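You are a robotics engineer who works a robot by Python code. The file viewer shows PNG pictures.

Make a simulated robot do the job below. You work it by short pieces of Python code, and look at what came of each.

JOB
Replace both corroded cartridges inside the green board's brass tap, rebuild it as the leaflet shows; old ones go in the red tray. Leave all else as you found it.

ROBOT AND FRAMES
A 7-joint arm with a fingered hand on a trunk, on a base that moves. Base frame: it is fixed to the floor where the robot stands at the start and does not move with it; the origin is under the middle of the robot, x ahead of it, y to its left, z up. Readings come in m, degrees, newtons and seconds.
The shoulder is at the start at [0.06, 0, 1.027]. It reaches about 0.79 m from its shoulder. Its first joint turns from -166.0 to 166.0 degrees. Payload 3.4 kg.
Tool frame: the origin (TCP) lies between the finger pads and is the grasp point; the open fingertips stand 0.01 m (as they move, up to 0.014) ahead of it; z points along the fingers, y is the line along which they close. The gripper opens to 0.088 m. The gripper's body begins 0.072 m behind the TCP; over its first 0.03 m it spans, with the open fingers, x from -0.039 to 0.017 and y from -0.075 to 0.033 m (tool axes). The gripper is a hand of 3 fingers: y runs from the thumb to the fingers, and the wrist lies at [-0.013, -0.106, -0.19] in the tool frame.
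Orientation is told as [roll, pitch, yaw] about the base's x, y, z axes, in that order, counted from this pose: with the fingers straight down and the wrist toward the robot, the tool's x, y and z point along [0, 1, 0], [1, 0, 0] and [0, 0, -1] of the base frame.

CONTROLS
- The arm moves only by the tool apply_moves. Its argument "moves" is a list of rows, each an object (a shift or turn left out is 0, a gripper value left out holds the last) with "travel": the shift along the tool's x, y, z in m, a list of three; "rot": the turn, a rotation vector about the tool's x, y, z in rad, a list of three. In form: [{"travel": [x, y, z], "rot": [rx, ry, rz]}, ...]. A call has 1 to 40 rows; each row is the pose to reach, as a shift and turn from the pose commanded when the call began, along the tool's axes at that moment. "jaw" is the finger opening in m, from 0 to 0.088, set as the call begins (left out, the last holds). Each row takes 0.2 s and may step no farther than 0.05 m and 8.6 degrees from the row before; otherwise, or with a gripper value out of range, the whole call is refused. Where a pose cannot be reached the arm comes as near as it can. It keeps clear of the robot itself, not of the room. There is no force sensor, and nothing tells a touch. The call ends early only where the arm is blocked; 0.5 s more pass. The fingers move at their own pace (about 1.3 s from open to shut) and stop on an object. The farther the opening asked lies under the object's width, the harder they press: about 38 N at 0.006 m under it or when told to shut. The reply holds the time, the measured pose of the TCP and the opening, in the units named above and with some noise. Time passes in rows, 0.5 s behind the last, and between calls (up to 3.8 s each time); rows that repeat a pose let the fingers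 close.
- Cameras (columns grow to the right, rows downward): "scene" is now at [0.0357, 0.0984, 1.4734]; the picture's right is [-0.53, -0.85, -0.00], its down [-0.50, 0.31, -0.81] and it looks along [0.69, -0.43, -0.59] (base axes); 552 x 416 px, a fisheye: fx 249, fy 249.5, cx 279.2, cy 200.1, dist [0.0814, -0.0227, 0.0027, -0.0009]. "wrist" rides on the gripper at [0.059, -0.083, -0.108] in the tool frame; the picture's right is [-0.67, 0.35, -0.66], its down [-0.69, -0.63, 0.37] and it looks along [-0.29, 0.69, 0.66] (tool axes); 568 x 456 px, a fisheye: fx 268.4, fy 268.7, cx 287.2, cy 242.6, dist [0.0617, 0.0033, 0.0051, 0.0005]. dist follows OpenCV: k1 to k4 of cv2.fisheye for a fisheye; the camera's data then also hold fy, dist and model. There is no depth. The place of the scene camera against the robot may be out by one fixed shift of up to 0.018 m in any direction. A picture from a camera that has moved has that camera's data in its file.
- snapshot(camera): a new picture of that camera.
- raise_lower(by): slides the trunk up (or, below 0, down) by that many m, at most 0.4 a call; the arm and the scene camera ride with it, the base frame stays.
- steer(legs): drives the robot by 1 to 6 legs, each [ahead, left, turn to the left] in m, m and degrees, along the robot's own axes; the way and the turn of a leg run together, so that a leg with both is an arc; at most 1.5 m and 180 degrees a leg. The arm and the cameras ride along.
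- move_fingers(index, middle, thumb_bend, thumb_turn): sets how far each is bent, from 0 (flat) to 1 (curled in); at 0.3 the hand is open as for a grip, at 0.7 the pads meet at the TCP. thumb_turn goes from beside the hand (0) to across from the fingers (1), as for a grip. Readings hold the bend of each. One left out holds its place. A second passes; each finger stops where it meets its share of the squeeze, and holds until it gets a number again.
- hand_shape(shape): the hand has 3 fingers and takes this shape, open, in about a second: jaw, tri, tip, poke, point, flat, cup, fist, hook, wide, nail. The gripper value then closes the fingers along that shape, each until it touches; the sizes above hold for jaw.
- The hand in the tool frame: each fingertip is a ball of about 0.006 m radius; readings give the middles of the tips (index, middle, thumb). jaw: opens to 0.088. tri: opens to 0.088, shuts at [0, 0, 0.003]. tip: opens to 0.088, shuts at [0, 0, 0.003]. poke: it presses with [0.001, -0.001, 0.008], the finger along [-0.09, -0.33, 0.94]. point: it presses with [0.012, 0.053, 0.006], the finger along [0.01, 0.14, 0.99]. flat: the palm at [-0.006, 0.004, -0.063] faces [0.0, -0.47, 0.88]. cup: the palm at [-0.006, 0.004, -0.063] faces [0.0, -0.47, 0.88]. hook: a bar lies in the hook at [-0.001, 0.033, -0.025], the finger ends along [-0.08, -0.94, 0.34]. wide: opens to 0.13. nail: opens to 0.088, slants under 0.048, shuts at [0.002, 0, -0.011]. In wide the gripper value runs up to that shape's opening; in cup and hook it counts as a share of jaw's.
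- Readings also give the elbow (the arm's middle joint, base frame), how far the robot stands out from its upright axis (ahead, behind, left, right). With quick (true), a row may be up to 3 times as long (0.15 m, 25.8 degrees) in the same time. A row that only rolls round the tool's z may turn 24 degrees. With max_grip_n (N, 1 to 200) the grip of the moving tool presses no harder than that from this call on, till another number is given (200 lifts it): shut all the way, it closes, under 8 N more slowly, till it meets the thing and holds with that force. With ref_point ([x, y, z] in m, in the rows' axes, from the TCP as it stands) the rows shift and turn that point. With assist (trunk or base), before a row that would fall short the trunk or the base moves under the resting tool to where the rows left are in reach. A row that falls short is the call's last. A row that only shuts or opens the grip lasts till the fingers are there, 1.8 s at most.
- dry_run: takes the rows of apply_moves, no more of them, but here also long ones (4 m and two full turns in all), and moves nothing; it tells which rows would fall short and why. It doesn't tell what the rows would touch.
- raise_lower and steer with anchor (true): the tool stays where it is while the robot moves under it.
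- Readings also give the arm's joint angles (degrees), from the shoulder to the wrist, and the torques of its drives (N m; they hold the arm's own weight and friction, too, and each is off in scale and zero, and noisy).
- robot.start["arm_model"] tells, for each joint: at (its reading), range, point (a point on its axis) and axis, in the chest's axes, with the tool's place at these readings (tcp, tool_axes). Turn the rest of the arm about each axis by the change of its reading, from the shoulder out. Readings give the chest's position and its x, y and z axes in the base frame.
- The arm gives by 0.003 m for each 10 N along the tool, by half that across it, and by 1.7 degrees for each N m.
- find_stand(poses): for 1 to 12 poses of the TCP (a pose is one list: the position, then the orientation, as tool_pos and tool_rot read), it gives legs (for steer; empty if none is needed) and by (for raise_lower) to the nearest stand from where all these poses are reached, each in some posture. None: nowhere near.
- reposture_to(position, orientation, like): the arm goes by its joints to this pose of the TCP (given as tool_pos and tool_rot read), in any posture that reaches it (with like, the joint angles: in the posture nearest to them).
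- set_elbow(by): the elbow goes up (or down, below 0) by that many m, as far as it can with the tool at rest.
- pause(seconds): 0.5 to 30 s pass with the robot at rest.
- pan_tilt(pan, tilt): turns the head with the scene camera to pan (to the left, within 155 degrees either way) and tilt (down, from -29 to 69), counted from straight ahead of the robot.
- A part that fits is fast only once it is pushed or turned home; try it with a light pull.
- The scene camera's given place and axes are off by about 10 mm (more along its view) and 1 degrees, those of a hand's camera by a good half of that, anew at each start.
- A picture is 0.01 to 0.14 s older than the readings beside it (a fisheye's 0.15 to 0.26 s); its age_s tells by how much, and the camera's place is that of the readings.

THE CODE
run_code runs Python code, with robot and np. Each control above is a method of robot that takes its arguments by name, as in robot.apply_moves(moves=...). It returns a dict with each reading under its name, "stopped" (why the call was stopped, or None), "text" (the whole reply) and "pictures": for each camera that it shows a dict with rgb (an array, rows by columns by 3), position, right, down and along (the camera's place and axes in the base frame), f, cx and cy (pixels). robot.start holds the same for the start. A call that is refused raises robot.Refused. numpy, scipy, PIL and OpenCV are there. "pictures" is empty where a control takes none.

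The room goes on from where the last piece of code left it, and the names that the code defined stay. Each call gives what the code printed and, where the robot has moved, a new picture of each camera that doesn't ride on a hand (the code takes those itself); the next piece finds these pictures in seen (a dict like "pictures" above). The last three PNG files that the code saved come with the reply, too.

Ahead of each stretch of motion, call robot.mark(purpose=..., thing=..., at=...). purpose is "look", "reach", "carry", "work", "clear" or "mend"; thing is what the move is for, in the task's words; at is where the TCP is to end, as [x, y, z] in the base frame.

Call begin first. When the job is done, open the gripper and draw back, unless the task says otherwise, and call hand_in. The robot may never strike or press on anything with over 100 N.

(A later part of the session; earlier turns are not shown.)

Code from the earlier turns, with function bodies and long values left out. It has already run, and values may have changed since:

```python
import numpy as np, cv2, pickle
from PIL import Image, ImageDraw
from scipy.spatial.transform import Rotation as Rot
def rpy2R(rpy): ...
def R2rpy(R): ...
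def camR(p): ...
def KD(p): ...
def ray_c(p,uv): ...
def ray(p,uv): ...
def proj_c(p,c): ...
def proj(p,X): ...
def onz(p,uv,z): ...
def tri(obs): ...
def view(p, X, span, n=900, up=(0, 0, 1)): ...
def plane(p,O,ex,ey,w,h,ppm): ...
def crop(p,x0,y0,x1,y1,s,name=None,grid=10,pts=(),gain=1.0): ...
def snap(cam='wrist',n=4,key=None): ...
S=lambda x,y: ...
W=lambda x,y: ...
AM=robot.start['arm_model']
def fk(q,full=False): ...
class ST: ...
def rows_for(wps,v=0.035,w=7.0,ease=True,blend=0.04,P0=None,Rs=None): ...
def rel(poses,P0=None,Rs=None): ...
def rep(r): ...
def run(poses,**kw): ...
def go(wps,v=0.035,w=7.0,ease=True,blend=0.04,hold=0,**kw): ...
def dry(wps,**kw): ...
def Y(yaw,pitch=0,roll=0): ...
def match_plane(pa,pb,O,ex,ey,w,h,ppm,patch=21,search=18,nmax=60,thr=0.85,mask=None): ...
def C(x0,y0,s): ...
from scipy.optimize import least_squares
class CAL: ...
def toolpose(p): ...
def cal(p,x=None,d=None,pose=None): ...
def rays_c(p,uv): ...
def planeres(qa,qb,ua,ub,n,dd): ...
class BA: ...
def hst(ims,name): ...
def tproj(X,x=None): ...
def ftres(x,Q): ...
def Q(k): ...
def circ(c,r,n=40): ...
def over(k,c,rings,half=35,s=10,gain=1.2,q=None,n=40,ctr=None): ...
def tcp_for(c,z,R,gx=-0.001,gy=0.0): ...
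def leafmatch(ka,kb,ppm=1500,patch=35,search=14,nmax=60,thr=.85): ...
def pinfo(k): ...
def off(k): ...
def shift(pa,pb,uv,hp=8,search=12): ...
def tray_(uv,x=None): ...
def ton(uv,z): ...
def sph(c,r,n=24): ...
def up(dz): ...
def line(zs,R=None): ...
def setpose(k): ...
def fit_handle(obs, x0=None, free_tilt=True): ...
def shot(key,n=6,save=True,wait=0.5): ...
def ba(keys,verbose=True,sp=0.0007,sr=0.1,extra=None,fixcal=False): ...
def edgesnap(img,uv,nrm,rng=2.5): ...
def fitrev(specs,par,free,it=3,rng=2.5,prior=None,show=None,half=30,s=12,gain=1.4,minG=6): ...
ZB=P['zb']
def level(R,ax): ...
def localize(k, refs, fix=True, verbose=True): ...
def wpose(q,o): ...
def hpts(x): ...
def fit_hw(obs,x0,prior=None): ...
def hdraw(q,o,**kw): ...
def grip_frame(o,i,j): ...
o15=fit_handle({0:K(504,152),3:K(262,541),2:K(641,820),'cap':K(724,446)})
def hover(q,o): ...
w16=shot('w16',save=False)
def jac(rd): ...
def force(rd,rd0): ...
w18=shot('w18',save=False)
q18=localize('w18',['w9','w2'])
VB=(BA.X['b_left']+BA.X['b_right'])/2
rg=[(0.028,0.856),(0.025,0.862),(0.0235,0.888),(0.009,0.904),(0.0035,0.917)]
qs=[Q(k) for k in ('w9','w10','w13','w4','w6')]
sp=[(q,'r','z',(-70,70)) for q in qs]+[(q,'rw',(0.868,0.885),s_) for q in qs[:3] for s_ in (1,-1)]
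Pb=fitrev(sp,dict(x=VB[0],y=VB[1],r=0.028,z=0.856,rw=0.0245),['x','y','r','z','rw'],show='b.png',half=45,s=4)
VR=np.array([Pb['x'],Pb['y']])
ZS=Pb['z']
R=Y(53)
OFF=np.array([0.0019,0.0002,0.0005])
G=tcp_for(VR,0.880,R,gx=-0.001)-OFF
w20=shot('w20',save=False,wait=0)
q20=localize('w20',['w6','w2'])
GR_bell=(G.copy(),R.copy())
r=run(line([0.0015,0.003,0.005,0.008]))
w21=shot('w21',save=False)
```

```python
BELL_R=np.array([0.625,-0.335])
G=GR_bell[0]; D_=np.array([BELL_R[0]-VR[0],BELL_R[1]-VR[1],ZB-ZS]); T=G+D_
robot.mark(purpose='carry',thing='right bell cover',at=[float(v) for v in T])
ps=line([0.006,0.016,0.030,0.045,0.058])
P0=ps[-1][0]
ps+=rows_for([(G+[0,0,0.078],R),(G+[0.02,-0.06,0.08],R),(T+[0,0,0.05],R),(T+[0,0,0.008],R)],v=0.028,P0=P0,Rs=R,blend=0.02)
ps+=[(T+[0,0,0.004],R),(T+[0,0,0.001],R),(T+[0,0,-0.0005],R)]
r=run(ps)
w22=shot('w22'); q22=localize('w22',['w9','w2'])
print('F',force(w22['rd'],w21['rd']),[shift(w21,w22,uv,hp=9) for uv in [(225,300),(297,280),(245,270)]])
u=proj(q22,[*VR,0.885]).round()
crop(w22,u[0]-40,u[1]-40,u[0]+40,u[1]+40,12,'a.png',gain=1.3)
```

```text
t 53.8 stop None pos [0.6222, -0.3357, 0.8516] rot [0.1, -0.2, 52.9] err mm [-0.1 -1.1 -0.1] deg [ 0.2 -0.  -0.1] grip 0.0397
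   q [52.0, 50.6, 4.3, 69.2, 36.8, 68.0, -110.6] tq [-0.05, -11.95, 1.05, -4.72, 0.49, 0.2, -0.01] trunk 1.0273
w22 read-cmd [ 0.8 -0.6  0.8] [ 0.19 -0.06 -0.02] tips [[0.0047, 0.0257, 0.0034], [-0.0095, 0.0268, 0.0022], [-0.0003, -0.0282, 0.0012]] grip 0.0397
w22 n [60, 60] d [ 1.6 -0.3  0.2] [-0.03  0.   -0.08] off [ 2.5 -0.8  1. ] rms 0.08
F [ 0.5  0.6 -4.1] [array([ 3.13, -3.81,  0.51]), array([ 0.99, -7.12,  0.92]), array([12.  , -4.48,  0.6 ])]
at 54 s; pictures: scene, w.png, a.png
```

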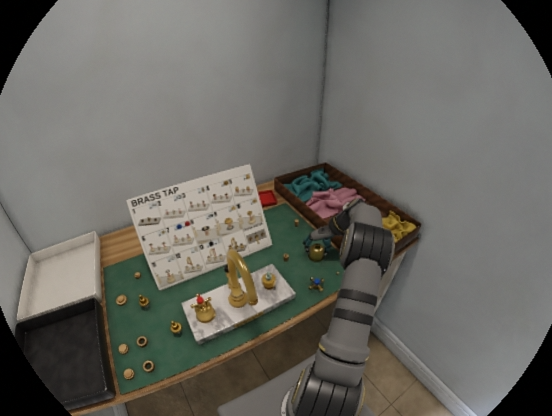

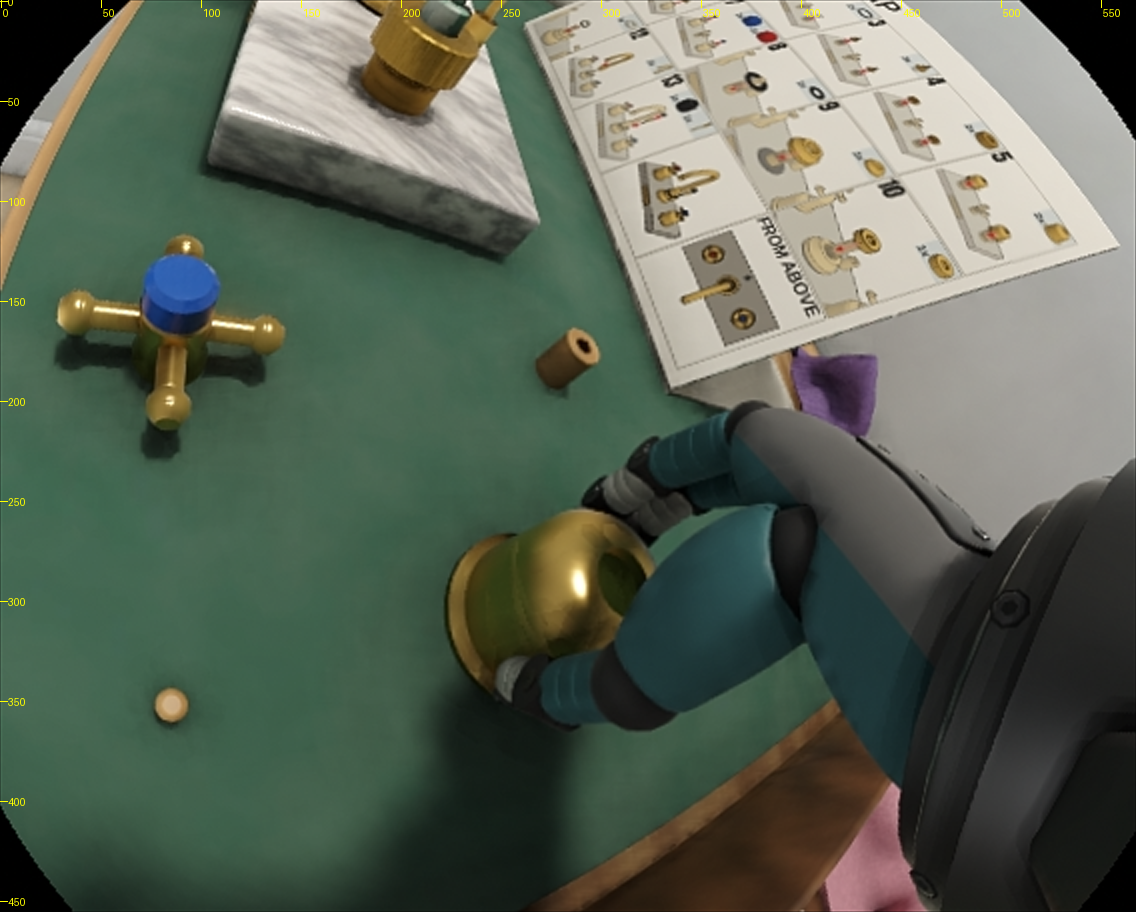

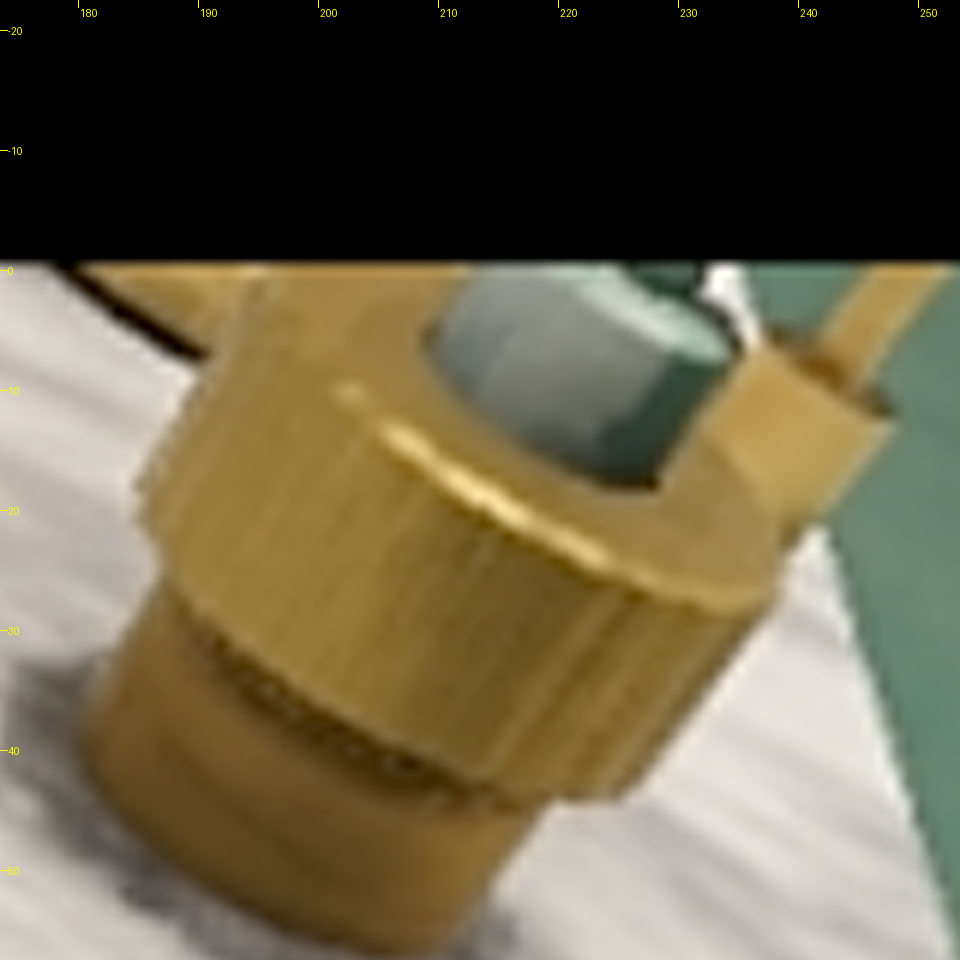

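```python
Pq=fitrev([(q22,0.0279,'z',(-80,45))],dict(x=BELL_R[0],y=BELL_R[1],z=ZB),['x','y','z'],show='b.png',half=50,s=6,rng=3)
print('tool',q22['tP'], 'hand-bottom offset seated',q20['tP'][2]-ZS,'-> bottom',q22['tP'][2]-(q20['tP'][2]-ZS))
rg=[(0.0155,ZS),(0.0155,0.868),(0.0195,0.873),(0.0195,0.8895),(0.009,0.891),(0.009,0.902)]
hst([over('w22',VR,rg,half=45,s=10)],'a.png')
```

```text
{'x': '0.6269+-0.95', 'y': '-0.3359+-0.44', 'z': '0.8305+-1.83'} rms 0.54
tool [ 0.6247866  -0.33544503  0.85268808] hand-bottom offset seated 0.024477308306554146 -> bottom 0.8282107686331202
at 54 s; pictures: b.png, a.png
```

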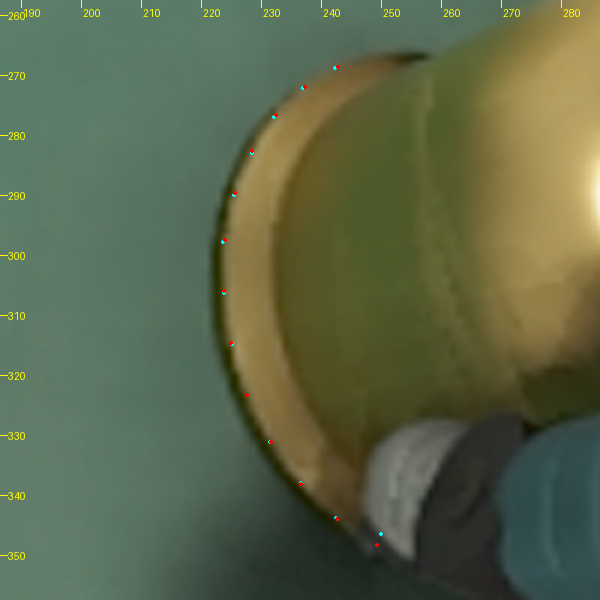

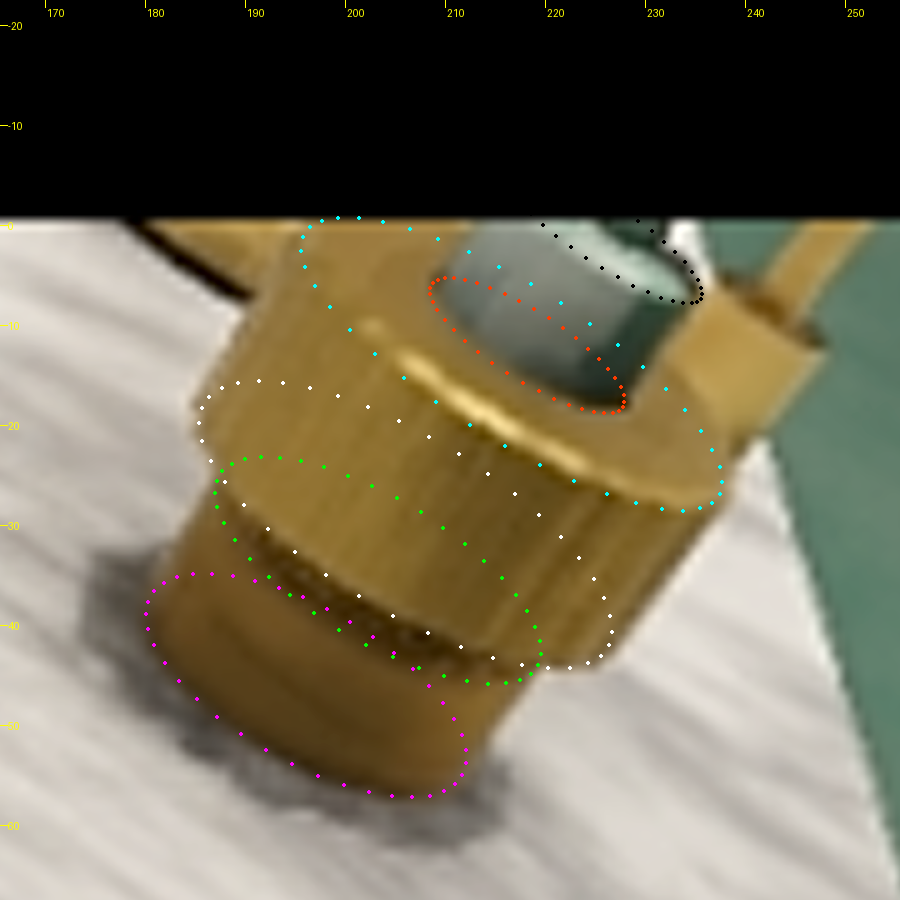

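```python
RNG=np.array(AM['range'])
def chest(rd=None):
    rd=ST.r if rd is None else rd
    return np.array(rd['chest position']),np.array(rd['chest axes']).T
def ik(P,R,q0,ch=None,wq=1e-3):
    c,Rc=chest() if ch is None else ch; Pc=Rc.T@(np.array(P)-c); Rt=Rc.T@R
    def f(q):
        p,r=fk(q); return np.concatenate([(p-Pc)*1000,np.degrees(Rot.from_matrix(r@Rt.T).as_rotvec())*3,(q-q0)*wq*10])
    s=least_squares(f,np.clip(q0,RNG[:,0]+.1,RNG[:,1]-.1),bounds=(RNG[:,0],RNG[:,1])); p,r,pts=fk(s.x,True)
    return s.x,np.linalg.norm(s.fun[:6]),[c+Rc@x for x in pts]
q=np.array(w20['rd']['joint angles'])
for yw in list(range(53,200,15)):
    q,e,pts=ik([*VR,0.884],Y(yw),q); print(yw,np.round(q),round(e,1),np.round(pts[3],2),np.round(pts[5],2))
q=np.array(w20['rd']['joint angles'])
for yw in (40,30):
    q,e,pts=ik([*VR,0.884],Y(yw),q); print(yw,np.round(q),round(e,1),np.round(pts[3],2),np.round(pts[5],2))
dry([([*VR,0.94],Y(35))]+[([*VR,0.884],Y(y_)) for y_ in range(35,190,15)])
```

```text
53 [  43.   15.   13.  120.   48.   46. -110.] 0.0 [ 0.27 -0.14  1.27] [ 0.5  -0.22  1.07]
68 [  42.   20.   13.  113.   41.   55. -117.] 0.0 [ 0.29 -0.15  1.26] [ 0.53 -0.23  1.07]
83 [  41.   25.   14.  106.   34.   64. -123.] 0.0 [ 0.31 -0.16  1.25] [ 0.56 -0.24  1.07]
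98 [  40.   30.   15.   99.   27.   72. -129.] 0.0 [ 0.33 -0.17  1.24] [ 0.59 -0.23  1.07]
113 [  38.   34.   16.   92.   20.   79. -136.] 0.0 [ 0.34 -0.17  1.22] [ 0.61 -0.22  1.07]
128 [  35.   38.   17.   87.   13.   86. -143.] 0.0 [ 0.36 -0.17  1.21] [ 0.63 -0.21  1.07]
143 [  32.   40.   18.   83.    6.   91. -151.] 0.0 [ 0.37 -0.16  1.21] [ 0.65 -0.18  1.07]
158 [  30.   42.   20.   81.   -1.   95. -160.] 0.0 [ 0.38 -0.15  1.2 ] [ 0.66 -0.16  1.07]
173 [  27.   42.   21.   81.   -9.   97. -170.] 0.0 [ 0.38 -0.15  1.2 ] [ 0.66 -0.13  1.07]
188 [  37.   46.   40.   82.  -26.  100. -172.] 0.0 [ 0.38 -0.17  1.19] [ 0.66 -0.1   1.07]
40 [  42.   11.   13.  126.   55.   37. -105.] 0.0 [ 0.26 -0.13  1.28] [ 0.48 -0.21  1.07]
30 [  41.    8.   13.  130.   59.   30. -100.] 0.0 [ 0.25 -0.12  1.28] [ 0.47 -0.19  1.07]
every row is in reach
fingertips at the last pose, as now bent (base frame): [[0.533, -0.138, 0.881], [0.531, -0.124, 0.881], [0.587, -0.128, 0.882]]
at 54 s; pictures: scene
```

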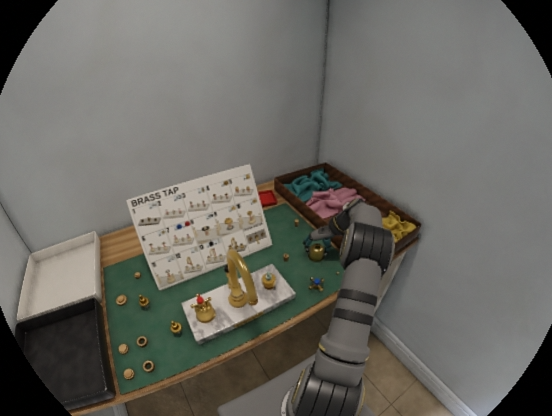

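```python
BR_rest=(ST.P.copy(),ST.R.copy())
robot.mark(purpose='clear',thing='right bell cover',at=[float(v) for v in ST.P+[0,0,0.05]])
run(line([0.0,0.0,0.006,0.02,0.04,0.055]),jaw=0.066)
R=Y(45); OFF=np.array([0.0016,-0.0002,0.0004])
G=tcp_for(VR,0.884,R,gx=-0.0015)-OFF
robot.mark(purpose='reach',thing='right nut',at=[float(v) for v in G])
go([([0.59,-0.24,0.94],Y(49)),(G+[0,0,0.05],R)],v=0.028,jaw=0.058)
w23=shot('w23'); q23=localize('w23',['w6','w2'])
hst([over('w23',VR,[(0.0155,ZS),(0.0198,0.8725),(0.0198,0.890),(0.009,0.902),(0.0035,0.918)],half=50,s=10)],'a.png')
```

```text
t 56.8 stop None pos [0.6236, -0.3348, 0.9064] rot [0.0, -0.1, 52.8] err mm [ 1.3 -0.2 -0.3] deg [ 0.1 -0.1 -0.2] grip 0.0679
   q [51.9, 45.5, 4.1, 67.4, 35.7, 73.5, -106.2] tq [0.15, -11.7, 0.76, -5.15, 0.41, 0.24, 0.05] trunk 1.0272
t 59.3 stop None pos [0.5538, -0.128, 0.9336] rot [-0.3, 0.0, 45.1] err mm [-1.4  1.3 -0. ] deg [-0.2 -0.2  0.1] grip 0.0593
   q [41.8, 5.0, 12.2, 122.2, 46.9, 47.2, -98.1] tq [-0.26, -6.05, 0.55, -4.41, 0.4, 0.06, 0.05] trunk 1.0272
w23 read-cmd [-0.8  1.   0.1] [-0.19 -0.06  0.18] tips [[0.0054, 0.0352, 0.0025], [-0.0101, 0.0348, 0.0028], [-0.0004, -0.0356, 0.0028]] grip 0.0593
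w23 n [43, 48] d [ 0.5 -0.5 -0.1] [-0.   -0.02 -0.04] off [-0.3  0.5  0. ] rms 0.11
at 60 s; pictures: scene, w.png, a.png
```

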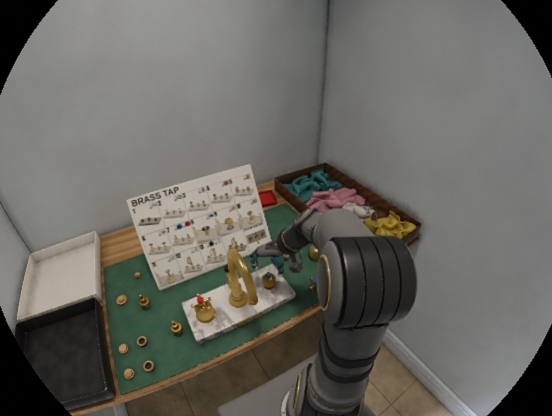

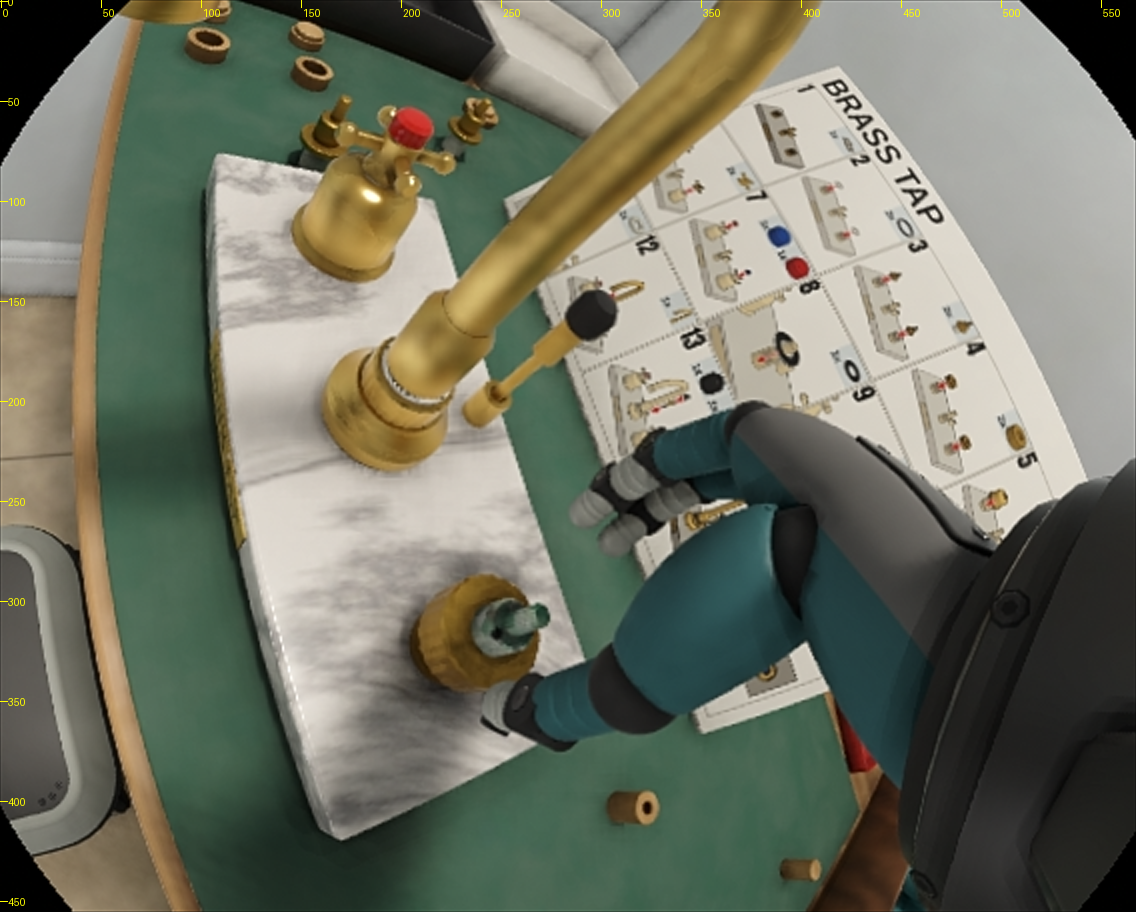

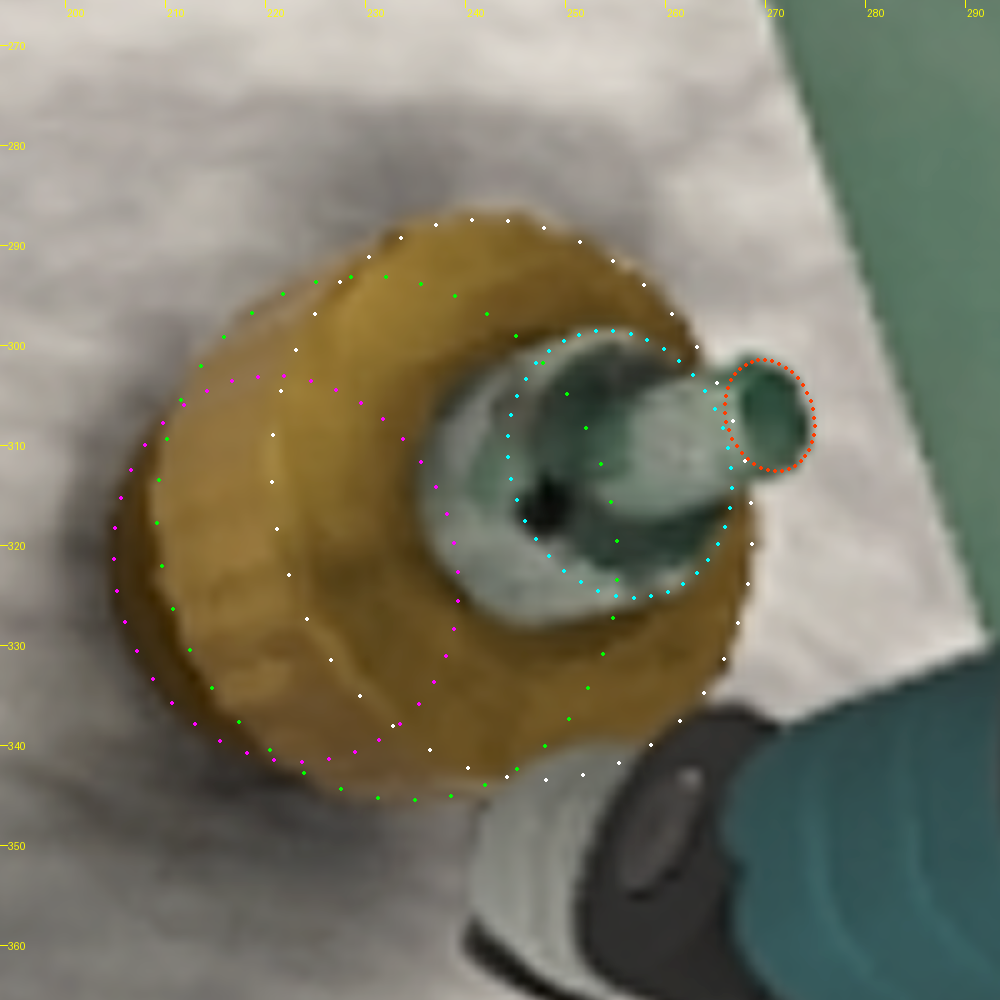

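```python
OFF=np.array([0.0008,0.0001,0.0003]); G=tcp_for(VR,0.884,R,gx=-0.0015)-OFF
go([(G,R)],v=0.018)
robot.mark(purpose='work',thing='right nut',at=[float(v) for v in G+[0,0,0.05]])
r=run([(G,R)],jaw=0.0,max_grip_n=20)
w24=shot('w24',save=False,wait=0); w24['settled']=True; q24=localize('w24',['w6','w2'])
GR_nut=(G.copy(),R.copy())
r=run(line([0.001,0.002,0.003]))
w25=shot('w25',save=False); q25=localize('w25',['w6','w2'])
print('F',force(w25['rd'],w24['rd']))
hst([crop(w24,225,235,335,355,7,gain=1.3),crop(w25,225,235,335,355,7,gain=1.3)],'a.png')
```

```text
t 61.2 stop None pos [0.5576, -0.1295, 0.8839] rot [-0.2, 0.0, 45.2] err mm [1.6 0.1 0.2] deg [-0.1 -0.1  0.2] grip 0.0593
   q [42.0, 12.3, 12.6, 124.1, 52.2, 40.5, -107.0] tq [0.07, -6.16, 0.65, -4.1, 0.38, 0.09, -0.03] trunk 1.0272
t 63.2 stop None pos [0.558, -0.1295, 0.8839] rot [-0.2, 0.0, 45.1] err mm [2.  0.1 0.2] deg [-0.1 -0.1  0.1] grip 0.0312
   q [42.0, 12.3, 12.6, 124.1, 52.3, 40.4, -107.0] tq [0.28, -6.49, 0.4, -3.74, 0.2, 0.33, 0.0] trunk 1.0272
w24 read-cmd [ 1.3 -0.6  0.1] [-0.11 -0.06  0.11] tips [[0.0058, 0.0214, 0.0037], [-0.0088, 0.0198, 0.0035], [-0.0002, -0.0257, 0.0029]] grip 0.0312
w24 n [39, 54] d [0.2 0.7 0.2] [-0.05 -0.    0.05] off [1.5 0.1 0.3] rms 0.06
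t 64.2 stop None pos [0.5581, -0.1294, 0.8844] rot [-0.1, 0.2, 45.2] err mm [ 2.1  0.2 -2.3] deg [-0.2  0.1  0.2] grip 0.029
   q [41.9, 12.3, 12.6, 124.0, 52.1, 40.6, -106.8] tq [0.03, -7.56, 0.8, -6.02, 0.79, 0.25, 0.02] trunk 1.0272
w25 read-cmd [ 1.2 -0.2 -2.1] [-0.14 -0.01  0.2 ] tips [[0.0045, 0.0212, 0.002], [-0.0094, 0.02, 0.0027], [-0.0002, -0.0257, 0.0029]] grip 0.0287
w25 n [39, 55] d [0.7 0.1 0.1] [-0.01 -0.    0.02] off [ 1.8 -0.1 -2. ] rms 0.11
F [-3.1 -0.3 -4.3]
at 65 s; pictures: scene, a.png
```

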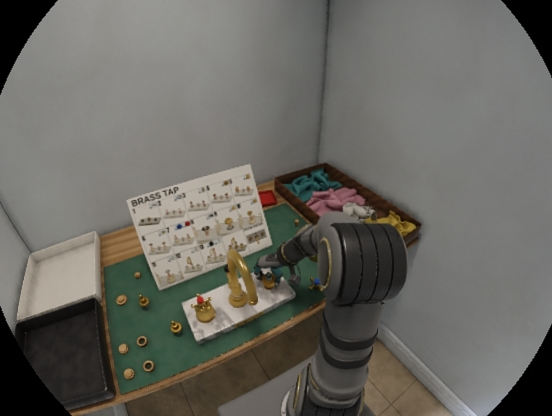

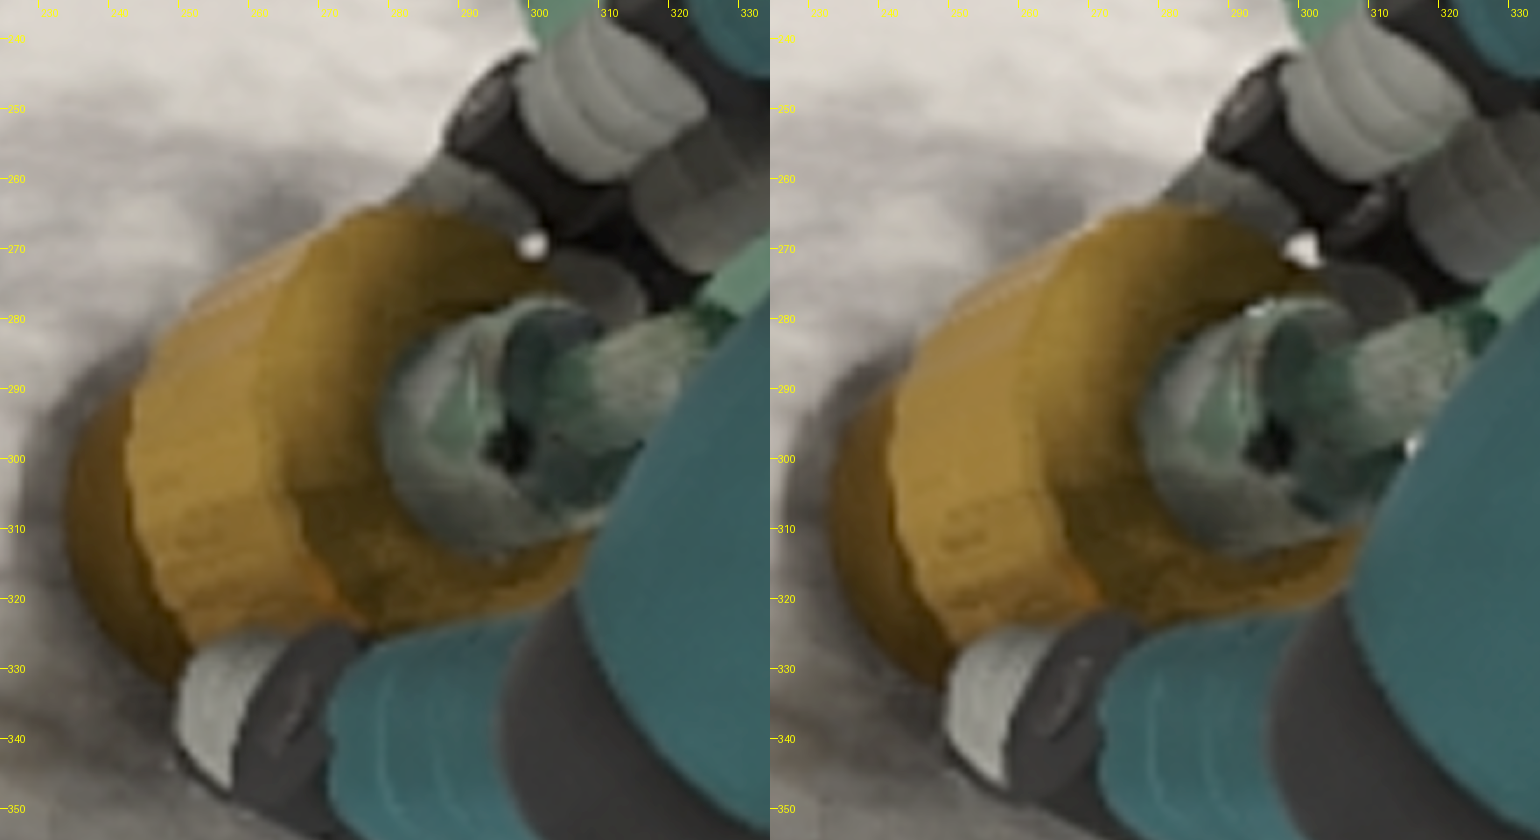

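```python
def turn_rows(piv,dyaw,dz=0.0,step=8.0,P0=None,R0_=None,ease=True,z_first=0.0):
    P0=ST.P if P0 is None else P0; R0_=ST.R if R0_ is None else R0_
    T=abs(dyaw)/step
    if ease:
        n=int(np.ceil(T+1.0)); vel=np.minimum(1,np.minimum((np.arange(n)+1)/2.0,(n-np.arange(n))/2.0)); ss=np.cumsum(vel)/vel.sum()
    else: n=int(np.ceil(T)); ss=(np.arange(n)+1)/n
    out=[]
    for s_ in ss:
        Rz=Rot.from_euler('z',dyaw*s_,degrees=True).as_matrix(); c=np.array([piv[0],piv[1],0])
        out.append((c+Rz@(P0-c)+np.array([0,0,z_first+dz*s_]),Rz@R0_))
    return out
pivR=VR-np.array([0.0016,0.0001])
r=run(turn_rows(pivR,32,z_first=-0.002,step=8))
w26=shot('w26',save=False); q26=localize('w26',['w6','w2'])
hst([crop(w25,225,235,335,355,7,gain=1.3),crop(w26,225,235,335,355,7,gain=1.3)],'a.png')
print(w26['rd']['joint torques'])
```

```text
t 66.3 stop None pos [0.5575, -0.1297, 0.8851] rot [-0.2, -0.1, 76.7] err mm [2.  0.2 0.4] deg [ 0.1 -0.2 -0.3] grip 0.0291
   q [41.8, 22.8, 13.2, 109.4, 37.3, 60.0, -120.5] tq [0.95, -8.72, 0.41, -4.68, 0.1, -0.06, -0.12] trunk 1.0272
w26 read-cmd [ 1.1 -0.4  0.2] [ 0.05 -0.16  0.1 ] tips [[0.006, 0.021, 0.0028], [-0.0097, 0.0212, 0.0023], [-0.0049, -0.0238, 0.0012]] grip 0.0286
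w26 n [24, 28] d [ 0.3  0.8 -0.8] [ 0.05  0.04 -0.03] off [ 1.3  0.4 -0.6] rms 0.08
[0.7, -8.14, 0.03, -5.09, 0.05, -0.19, -0.05]
at 67 s; pictures: scene, a.png
```

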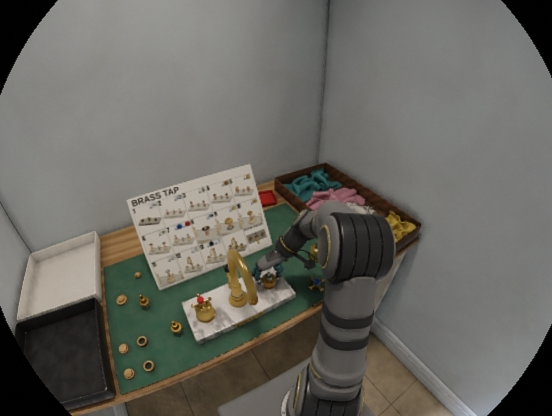

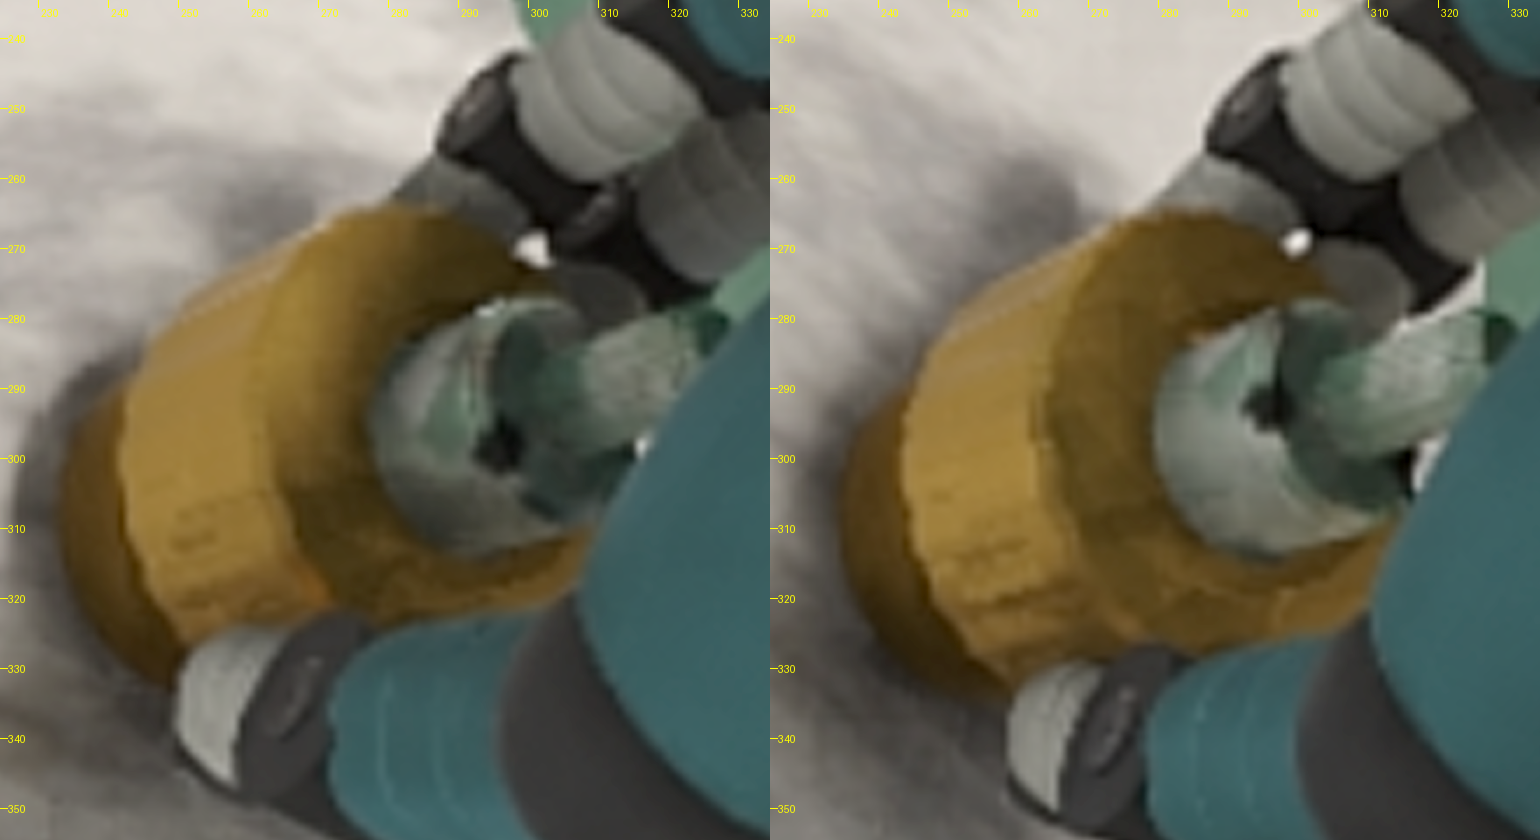

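```python
r=run(turn_rows(pivR,80,dz=0.0008,step=14))
w27=shot('w27',save=True)
hst([crop(w26,225,235,335,355,7,gain=1.3),crop(w27,225,235,335,355,7,gain=1.3)],'a.png')
```

```text
t 69.0 stop None pos [0.5558, -0.129, 0.8849] rot [0.2, -0.2, 157.2] err mm [ 0.4  2.3 -0.6] deg [-0.1  0.3  0.2] grip 0.0282
   q [30.5, 41.7, 20.5, 80.9, -1.5, 94.9, -159.3] tq [1.41, -10.84, -0.12, -6.11, -1.14, -0.12, 0.0] trunk 1.0267
w27 read-cmd [ 1.5  2.3 -0.4] [-0.2   0.39  0.28] tips [[0.0059, 0.0229, 0.0035], [-0.01, 0.0196, 0.0037], [-0.0004, -0.0237, 0.0023]] grip 0.0282
at 69 s; pictures: scene, w.png, a.png
```

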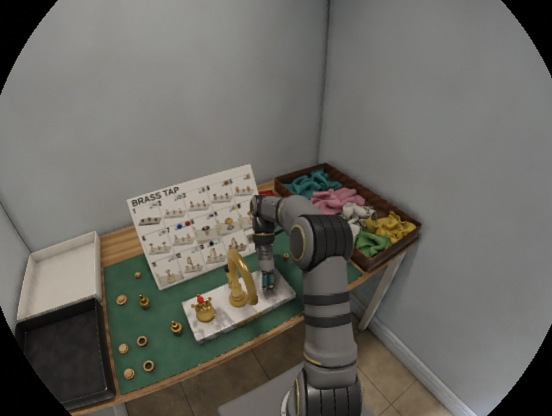

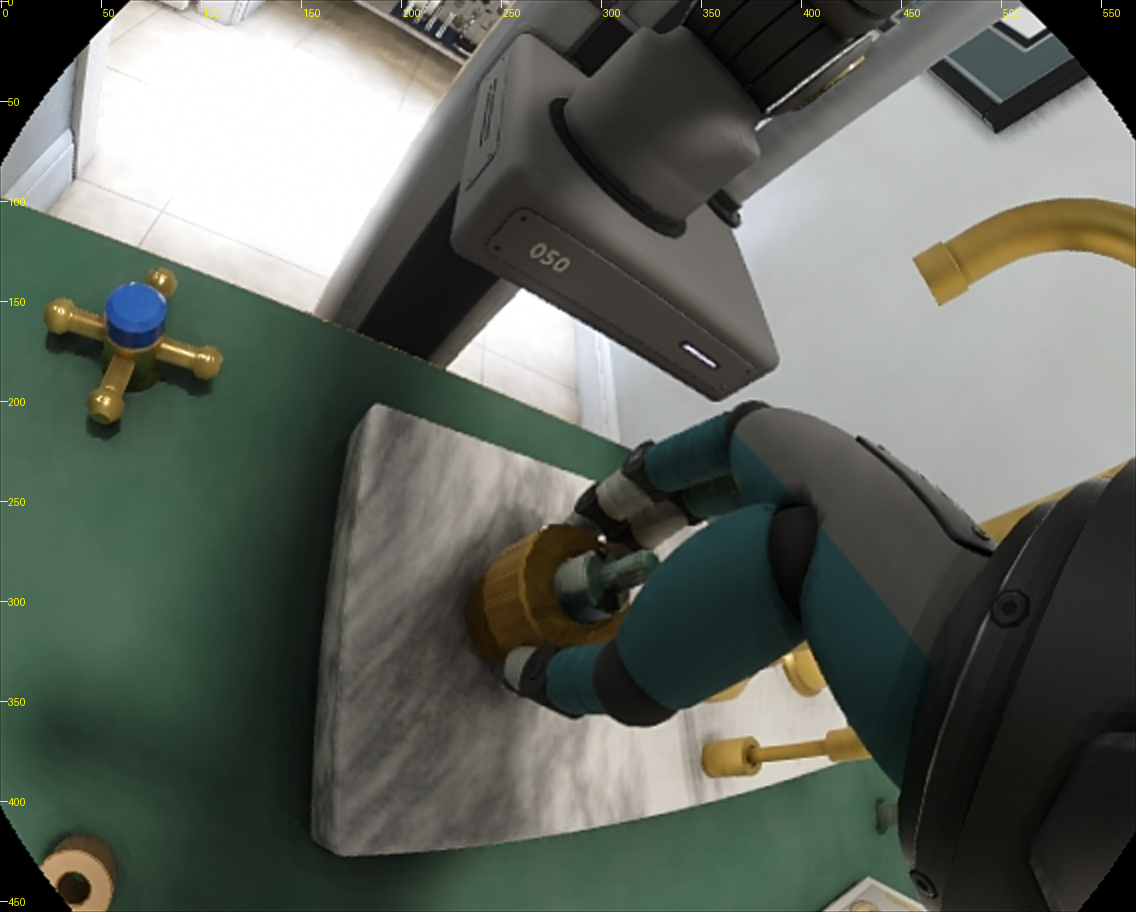

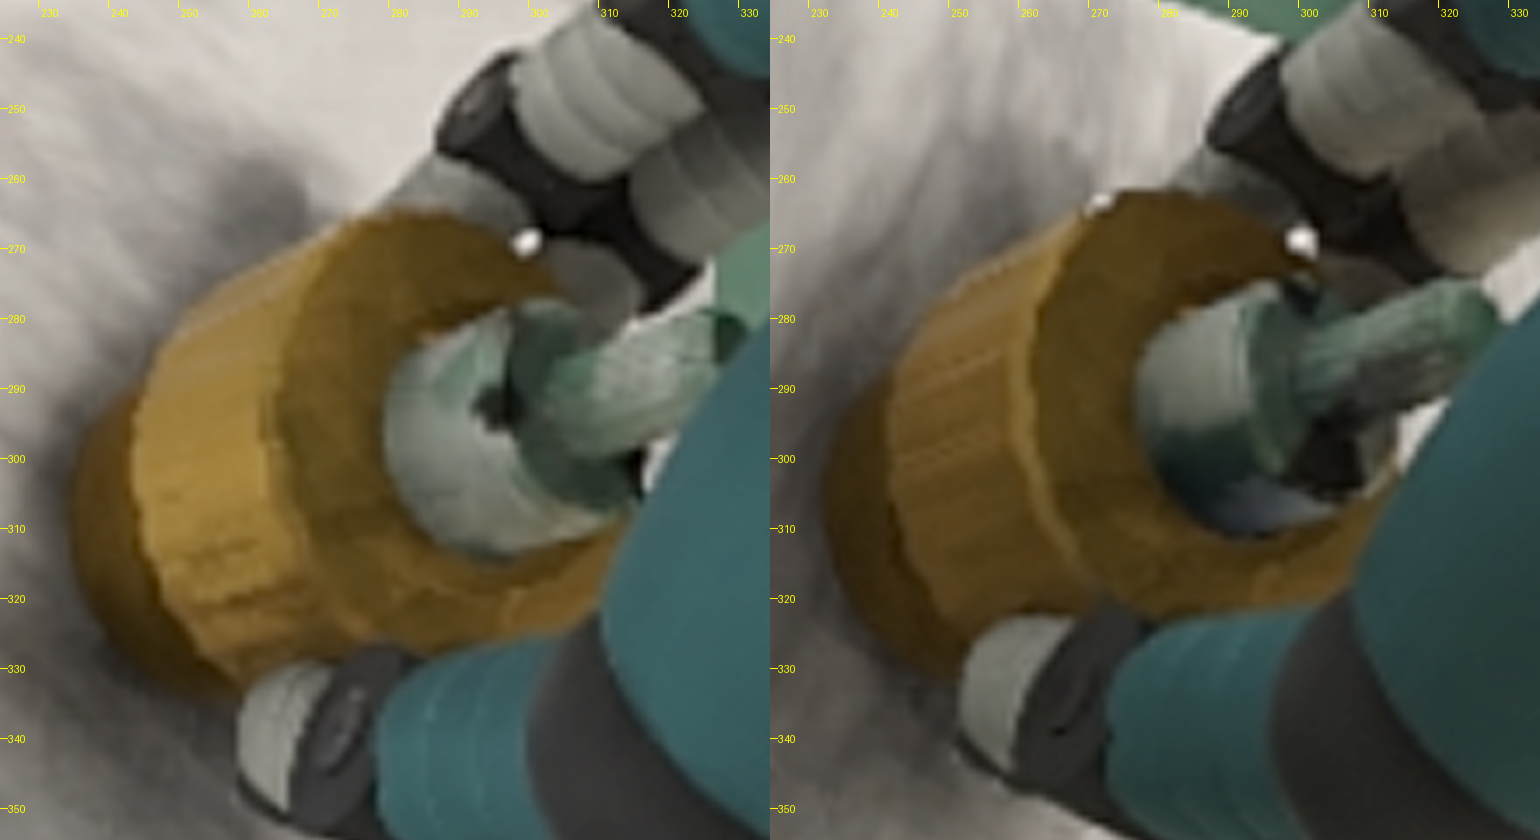

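```python
P0=ST.P.copy()
r=run([(P0+np.array(d)*1e-3,ST.R) for d in [(0,0.6,1.2),(0,1.0,2.5),(0,1.0,3.5)]])
w28=shot('w28',save=False)
print('F',force(w28['rd'],w27['rd']))
hst([crop(w27,225,235,335,355,7,gain=1.5),crop(w28,225,235,335,355,7,gain=1.5)],'a.png')
```

```text
t 70.3 stop None pos [0.5557, -0.13, 0.8856] rot [0.4, -0.3, 157.3] err mm [ 0.3  0.3 -3.4] deg [-0.3  0.4  0.3] grip 0.0283
   q [30.5, 41.5, 20.5, 81.0, -1.5, 95.0, -159.3] tq [1.65, -14.25, 0.64, -6.8, -0.67, 0.82, 0.12] trunk 1.0263
w28 read-cmd [ 1.3 -0.2 -2.5] [-0.21  0.4   0.4 ] tips [[0.0059, 0.0229, 0.0035], [-0.01, 0.0196, 0.0037], [-0.0003, -0.0237, 0.0029]] grip 0.0275
F [ 0.7 -0.4 -8. ]
at 71 s; pictures: scene, a.png
```

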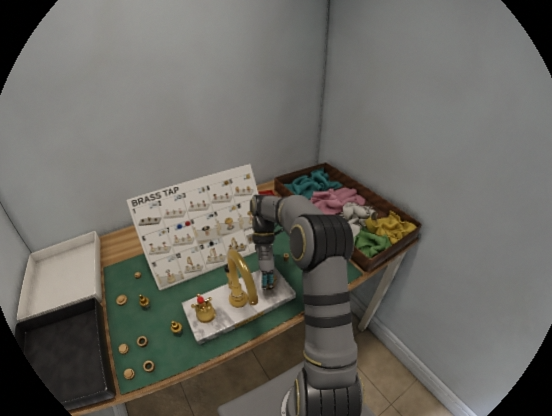

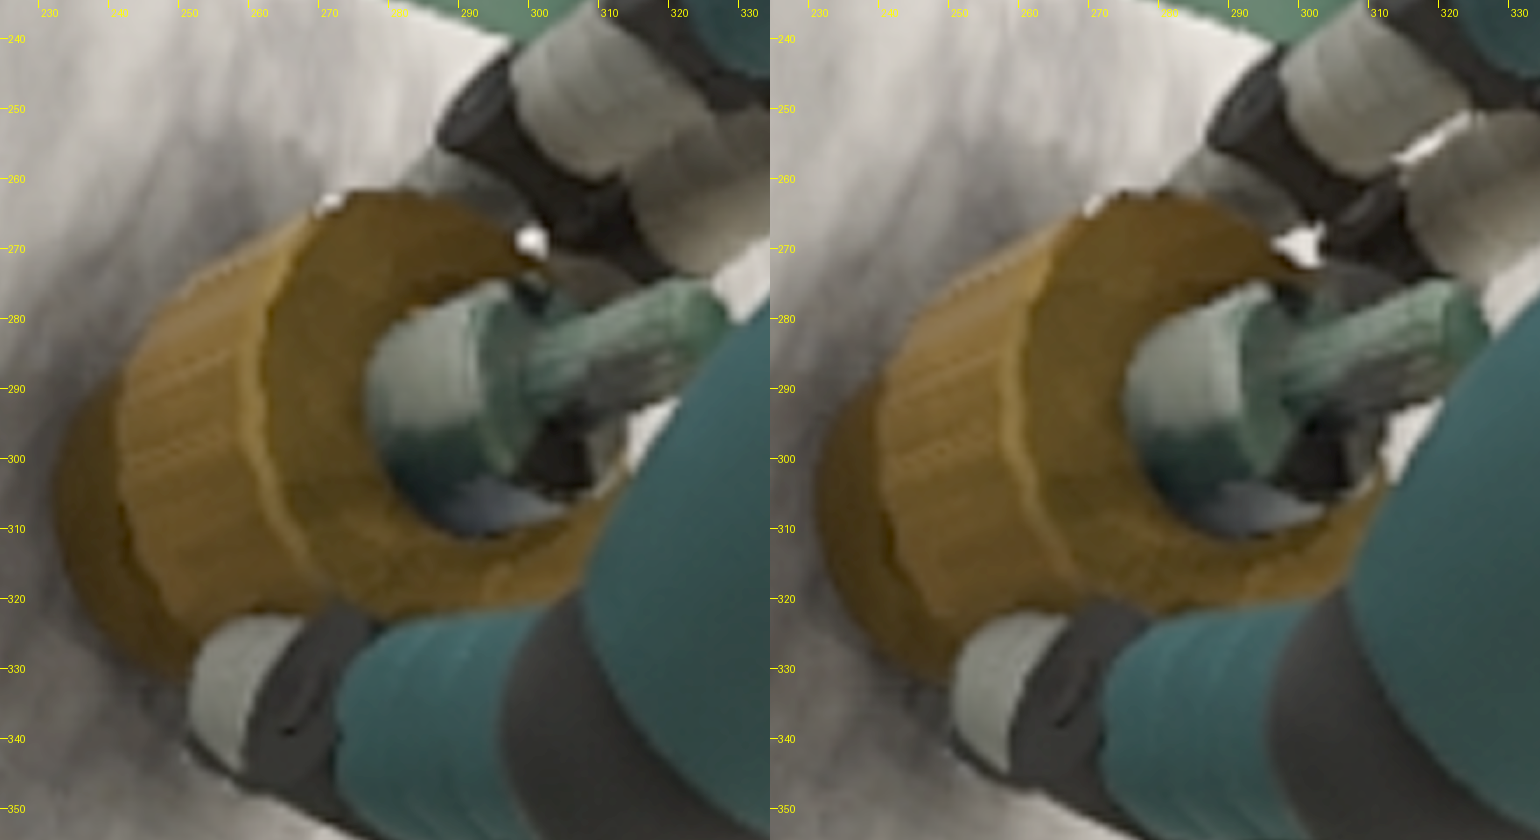

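```python
ims=[]
for k in ('w24','w25','w26','w27','w28'):
    q=Q(k)
    a=fitrev([(q,'rb',ZS,(-40,25)),(q,0.009,0.902,(-100,-60)),(q,0.0035,0.918,(-170,-90))],dict(x=VR[0],y=VR[1],rb=0.0155),['x','y'],rng=3)
    b=fitrev([(q,0.0197,'z1',(-60,20)),(q,0.0197,'z2',(-150,-95)),(q,0.0092,'z3',(-60,70)),(q,0.0155,'zb',(-40,25))],dict(x=a['x'],y=a['y'],z1=0.8725,z2=0.890,z3=0.8905,zb=ZS),['z1','z2','z3','zb'],rng=2,half=50,s=6,gain=1.6)
    print(k,np.round([(b[n]-b['zb'])*1e3 for n in('z1','z2','z3')],2))
    if k in('w24','w25','w28'): ims+=b['ims']
hst(ims,'a.png')
# unwrap the nut's wall
def unwrap(q,c,r,z0,z1,a0,a1,ppd=6,ppm=10000):
    th=np.radians(np.arange(a0,a1,1/ppd)); z=np.arange(z1,z0,-1/ppm); T,Z=np.meshgrid(th,z)
    uv=proj(q,np.stack([c[0]+r*np.cos(T),c[1]+r*np.sin(T),Z],-1)).astype(np.float32)
    return cv2.remap(q['rgb'],uv[...,0],uv[...,1],cv2.INTER_CUBIC)
o=[]
for k,yw in (('w25',45),('w26',77),('w28',157)):
    u=unwrap(Q(k),VR,0.0197,0.866,0.893,yw+145-80,yw+145+60).astype(float); o.append(np.clip((u-u.mean())*2.5+128,0,255).astype(np.uint8))
Image.fromarray(np.vstack(o)).save('b.png')
```

```text
{'x': '0.5571+-0.12', 'y': '-0.1304+-0.09'} rms 0.43
{'z1': '0.8731+-0.19', 'z2': '0.8911+-0.31', 'z3': '0.8919+-0.14', 'zb': '0.8553+-0.20'} rms 0.42
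w24 [17.78 35.73 36.53]
{'x': '0.5572+-0.11', 'y': '-0.1302+-0.09'} rms 0.41
{'z1': '0.8732+-0.17', 'z2': '0.8910+-0.25', 'z3': '0.8919+-0.14', 'zb': '0.8555+-0.25'} rms 0.42
w25 [17.68 35.54 36.38]
{'x': '0.5575+-0.11', 'y': '-0.1306+-0.09'} rms 0.55
{'z1': '0.8732+-0.14', 'z2': '0.8912+-0.30', 'z3': '0.8919+-0.09', 'zb': '0.8555+-0.21'} rms 0.47
w26 [17.71 35.74 36.39]
{'x': '0.5563+-0.09', 'y': '-0.1298+-0.13'} rms 0.38
{'z1': '0.8736+-0.17', 'z2': '0.8917+-0.18', 'z3': '0.8921+-0.13', 'zb': '0.8553+-0.26'} rms 0.27
w27 [18.27 36.44 36.84]
{'x': '0.5558+-0.09', 'y': '-0.1315+-0.13'} rms 0.77
{'z1': '0.8737+-0.21', 'z2': '0.8921+-0.19', 'z3': '0.8924+-0.14', 'zb': '0.8554+-0.22'} rms 0.33
w28 [18.38 36.73 37.09]
at 71 s; pictures: a.png, b.png
```

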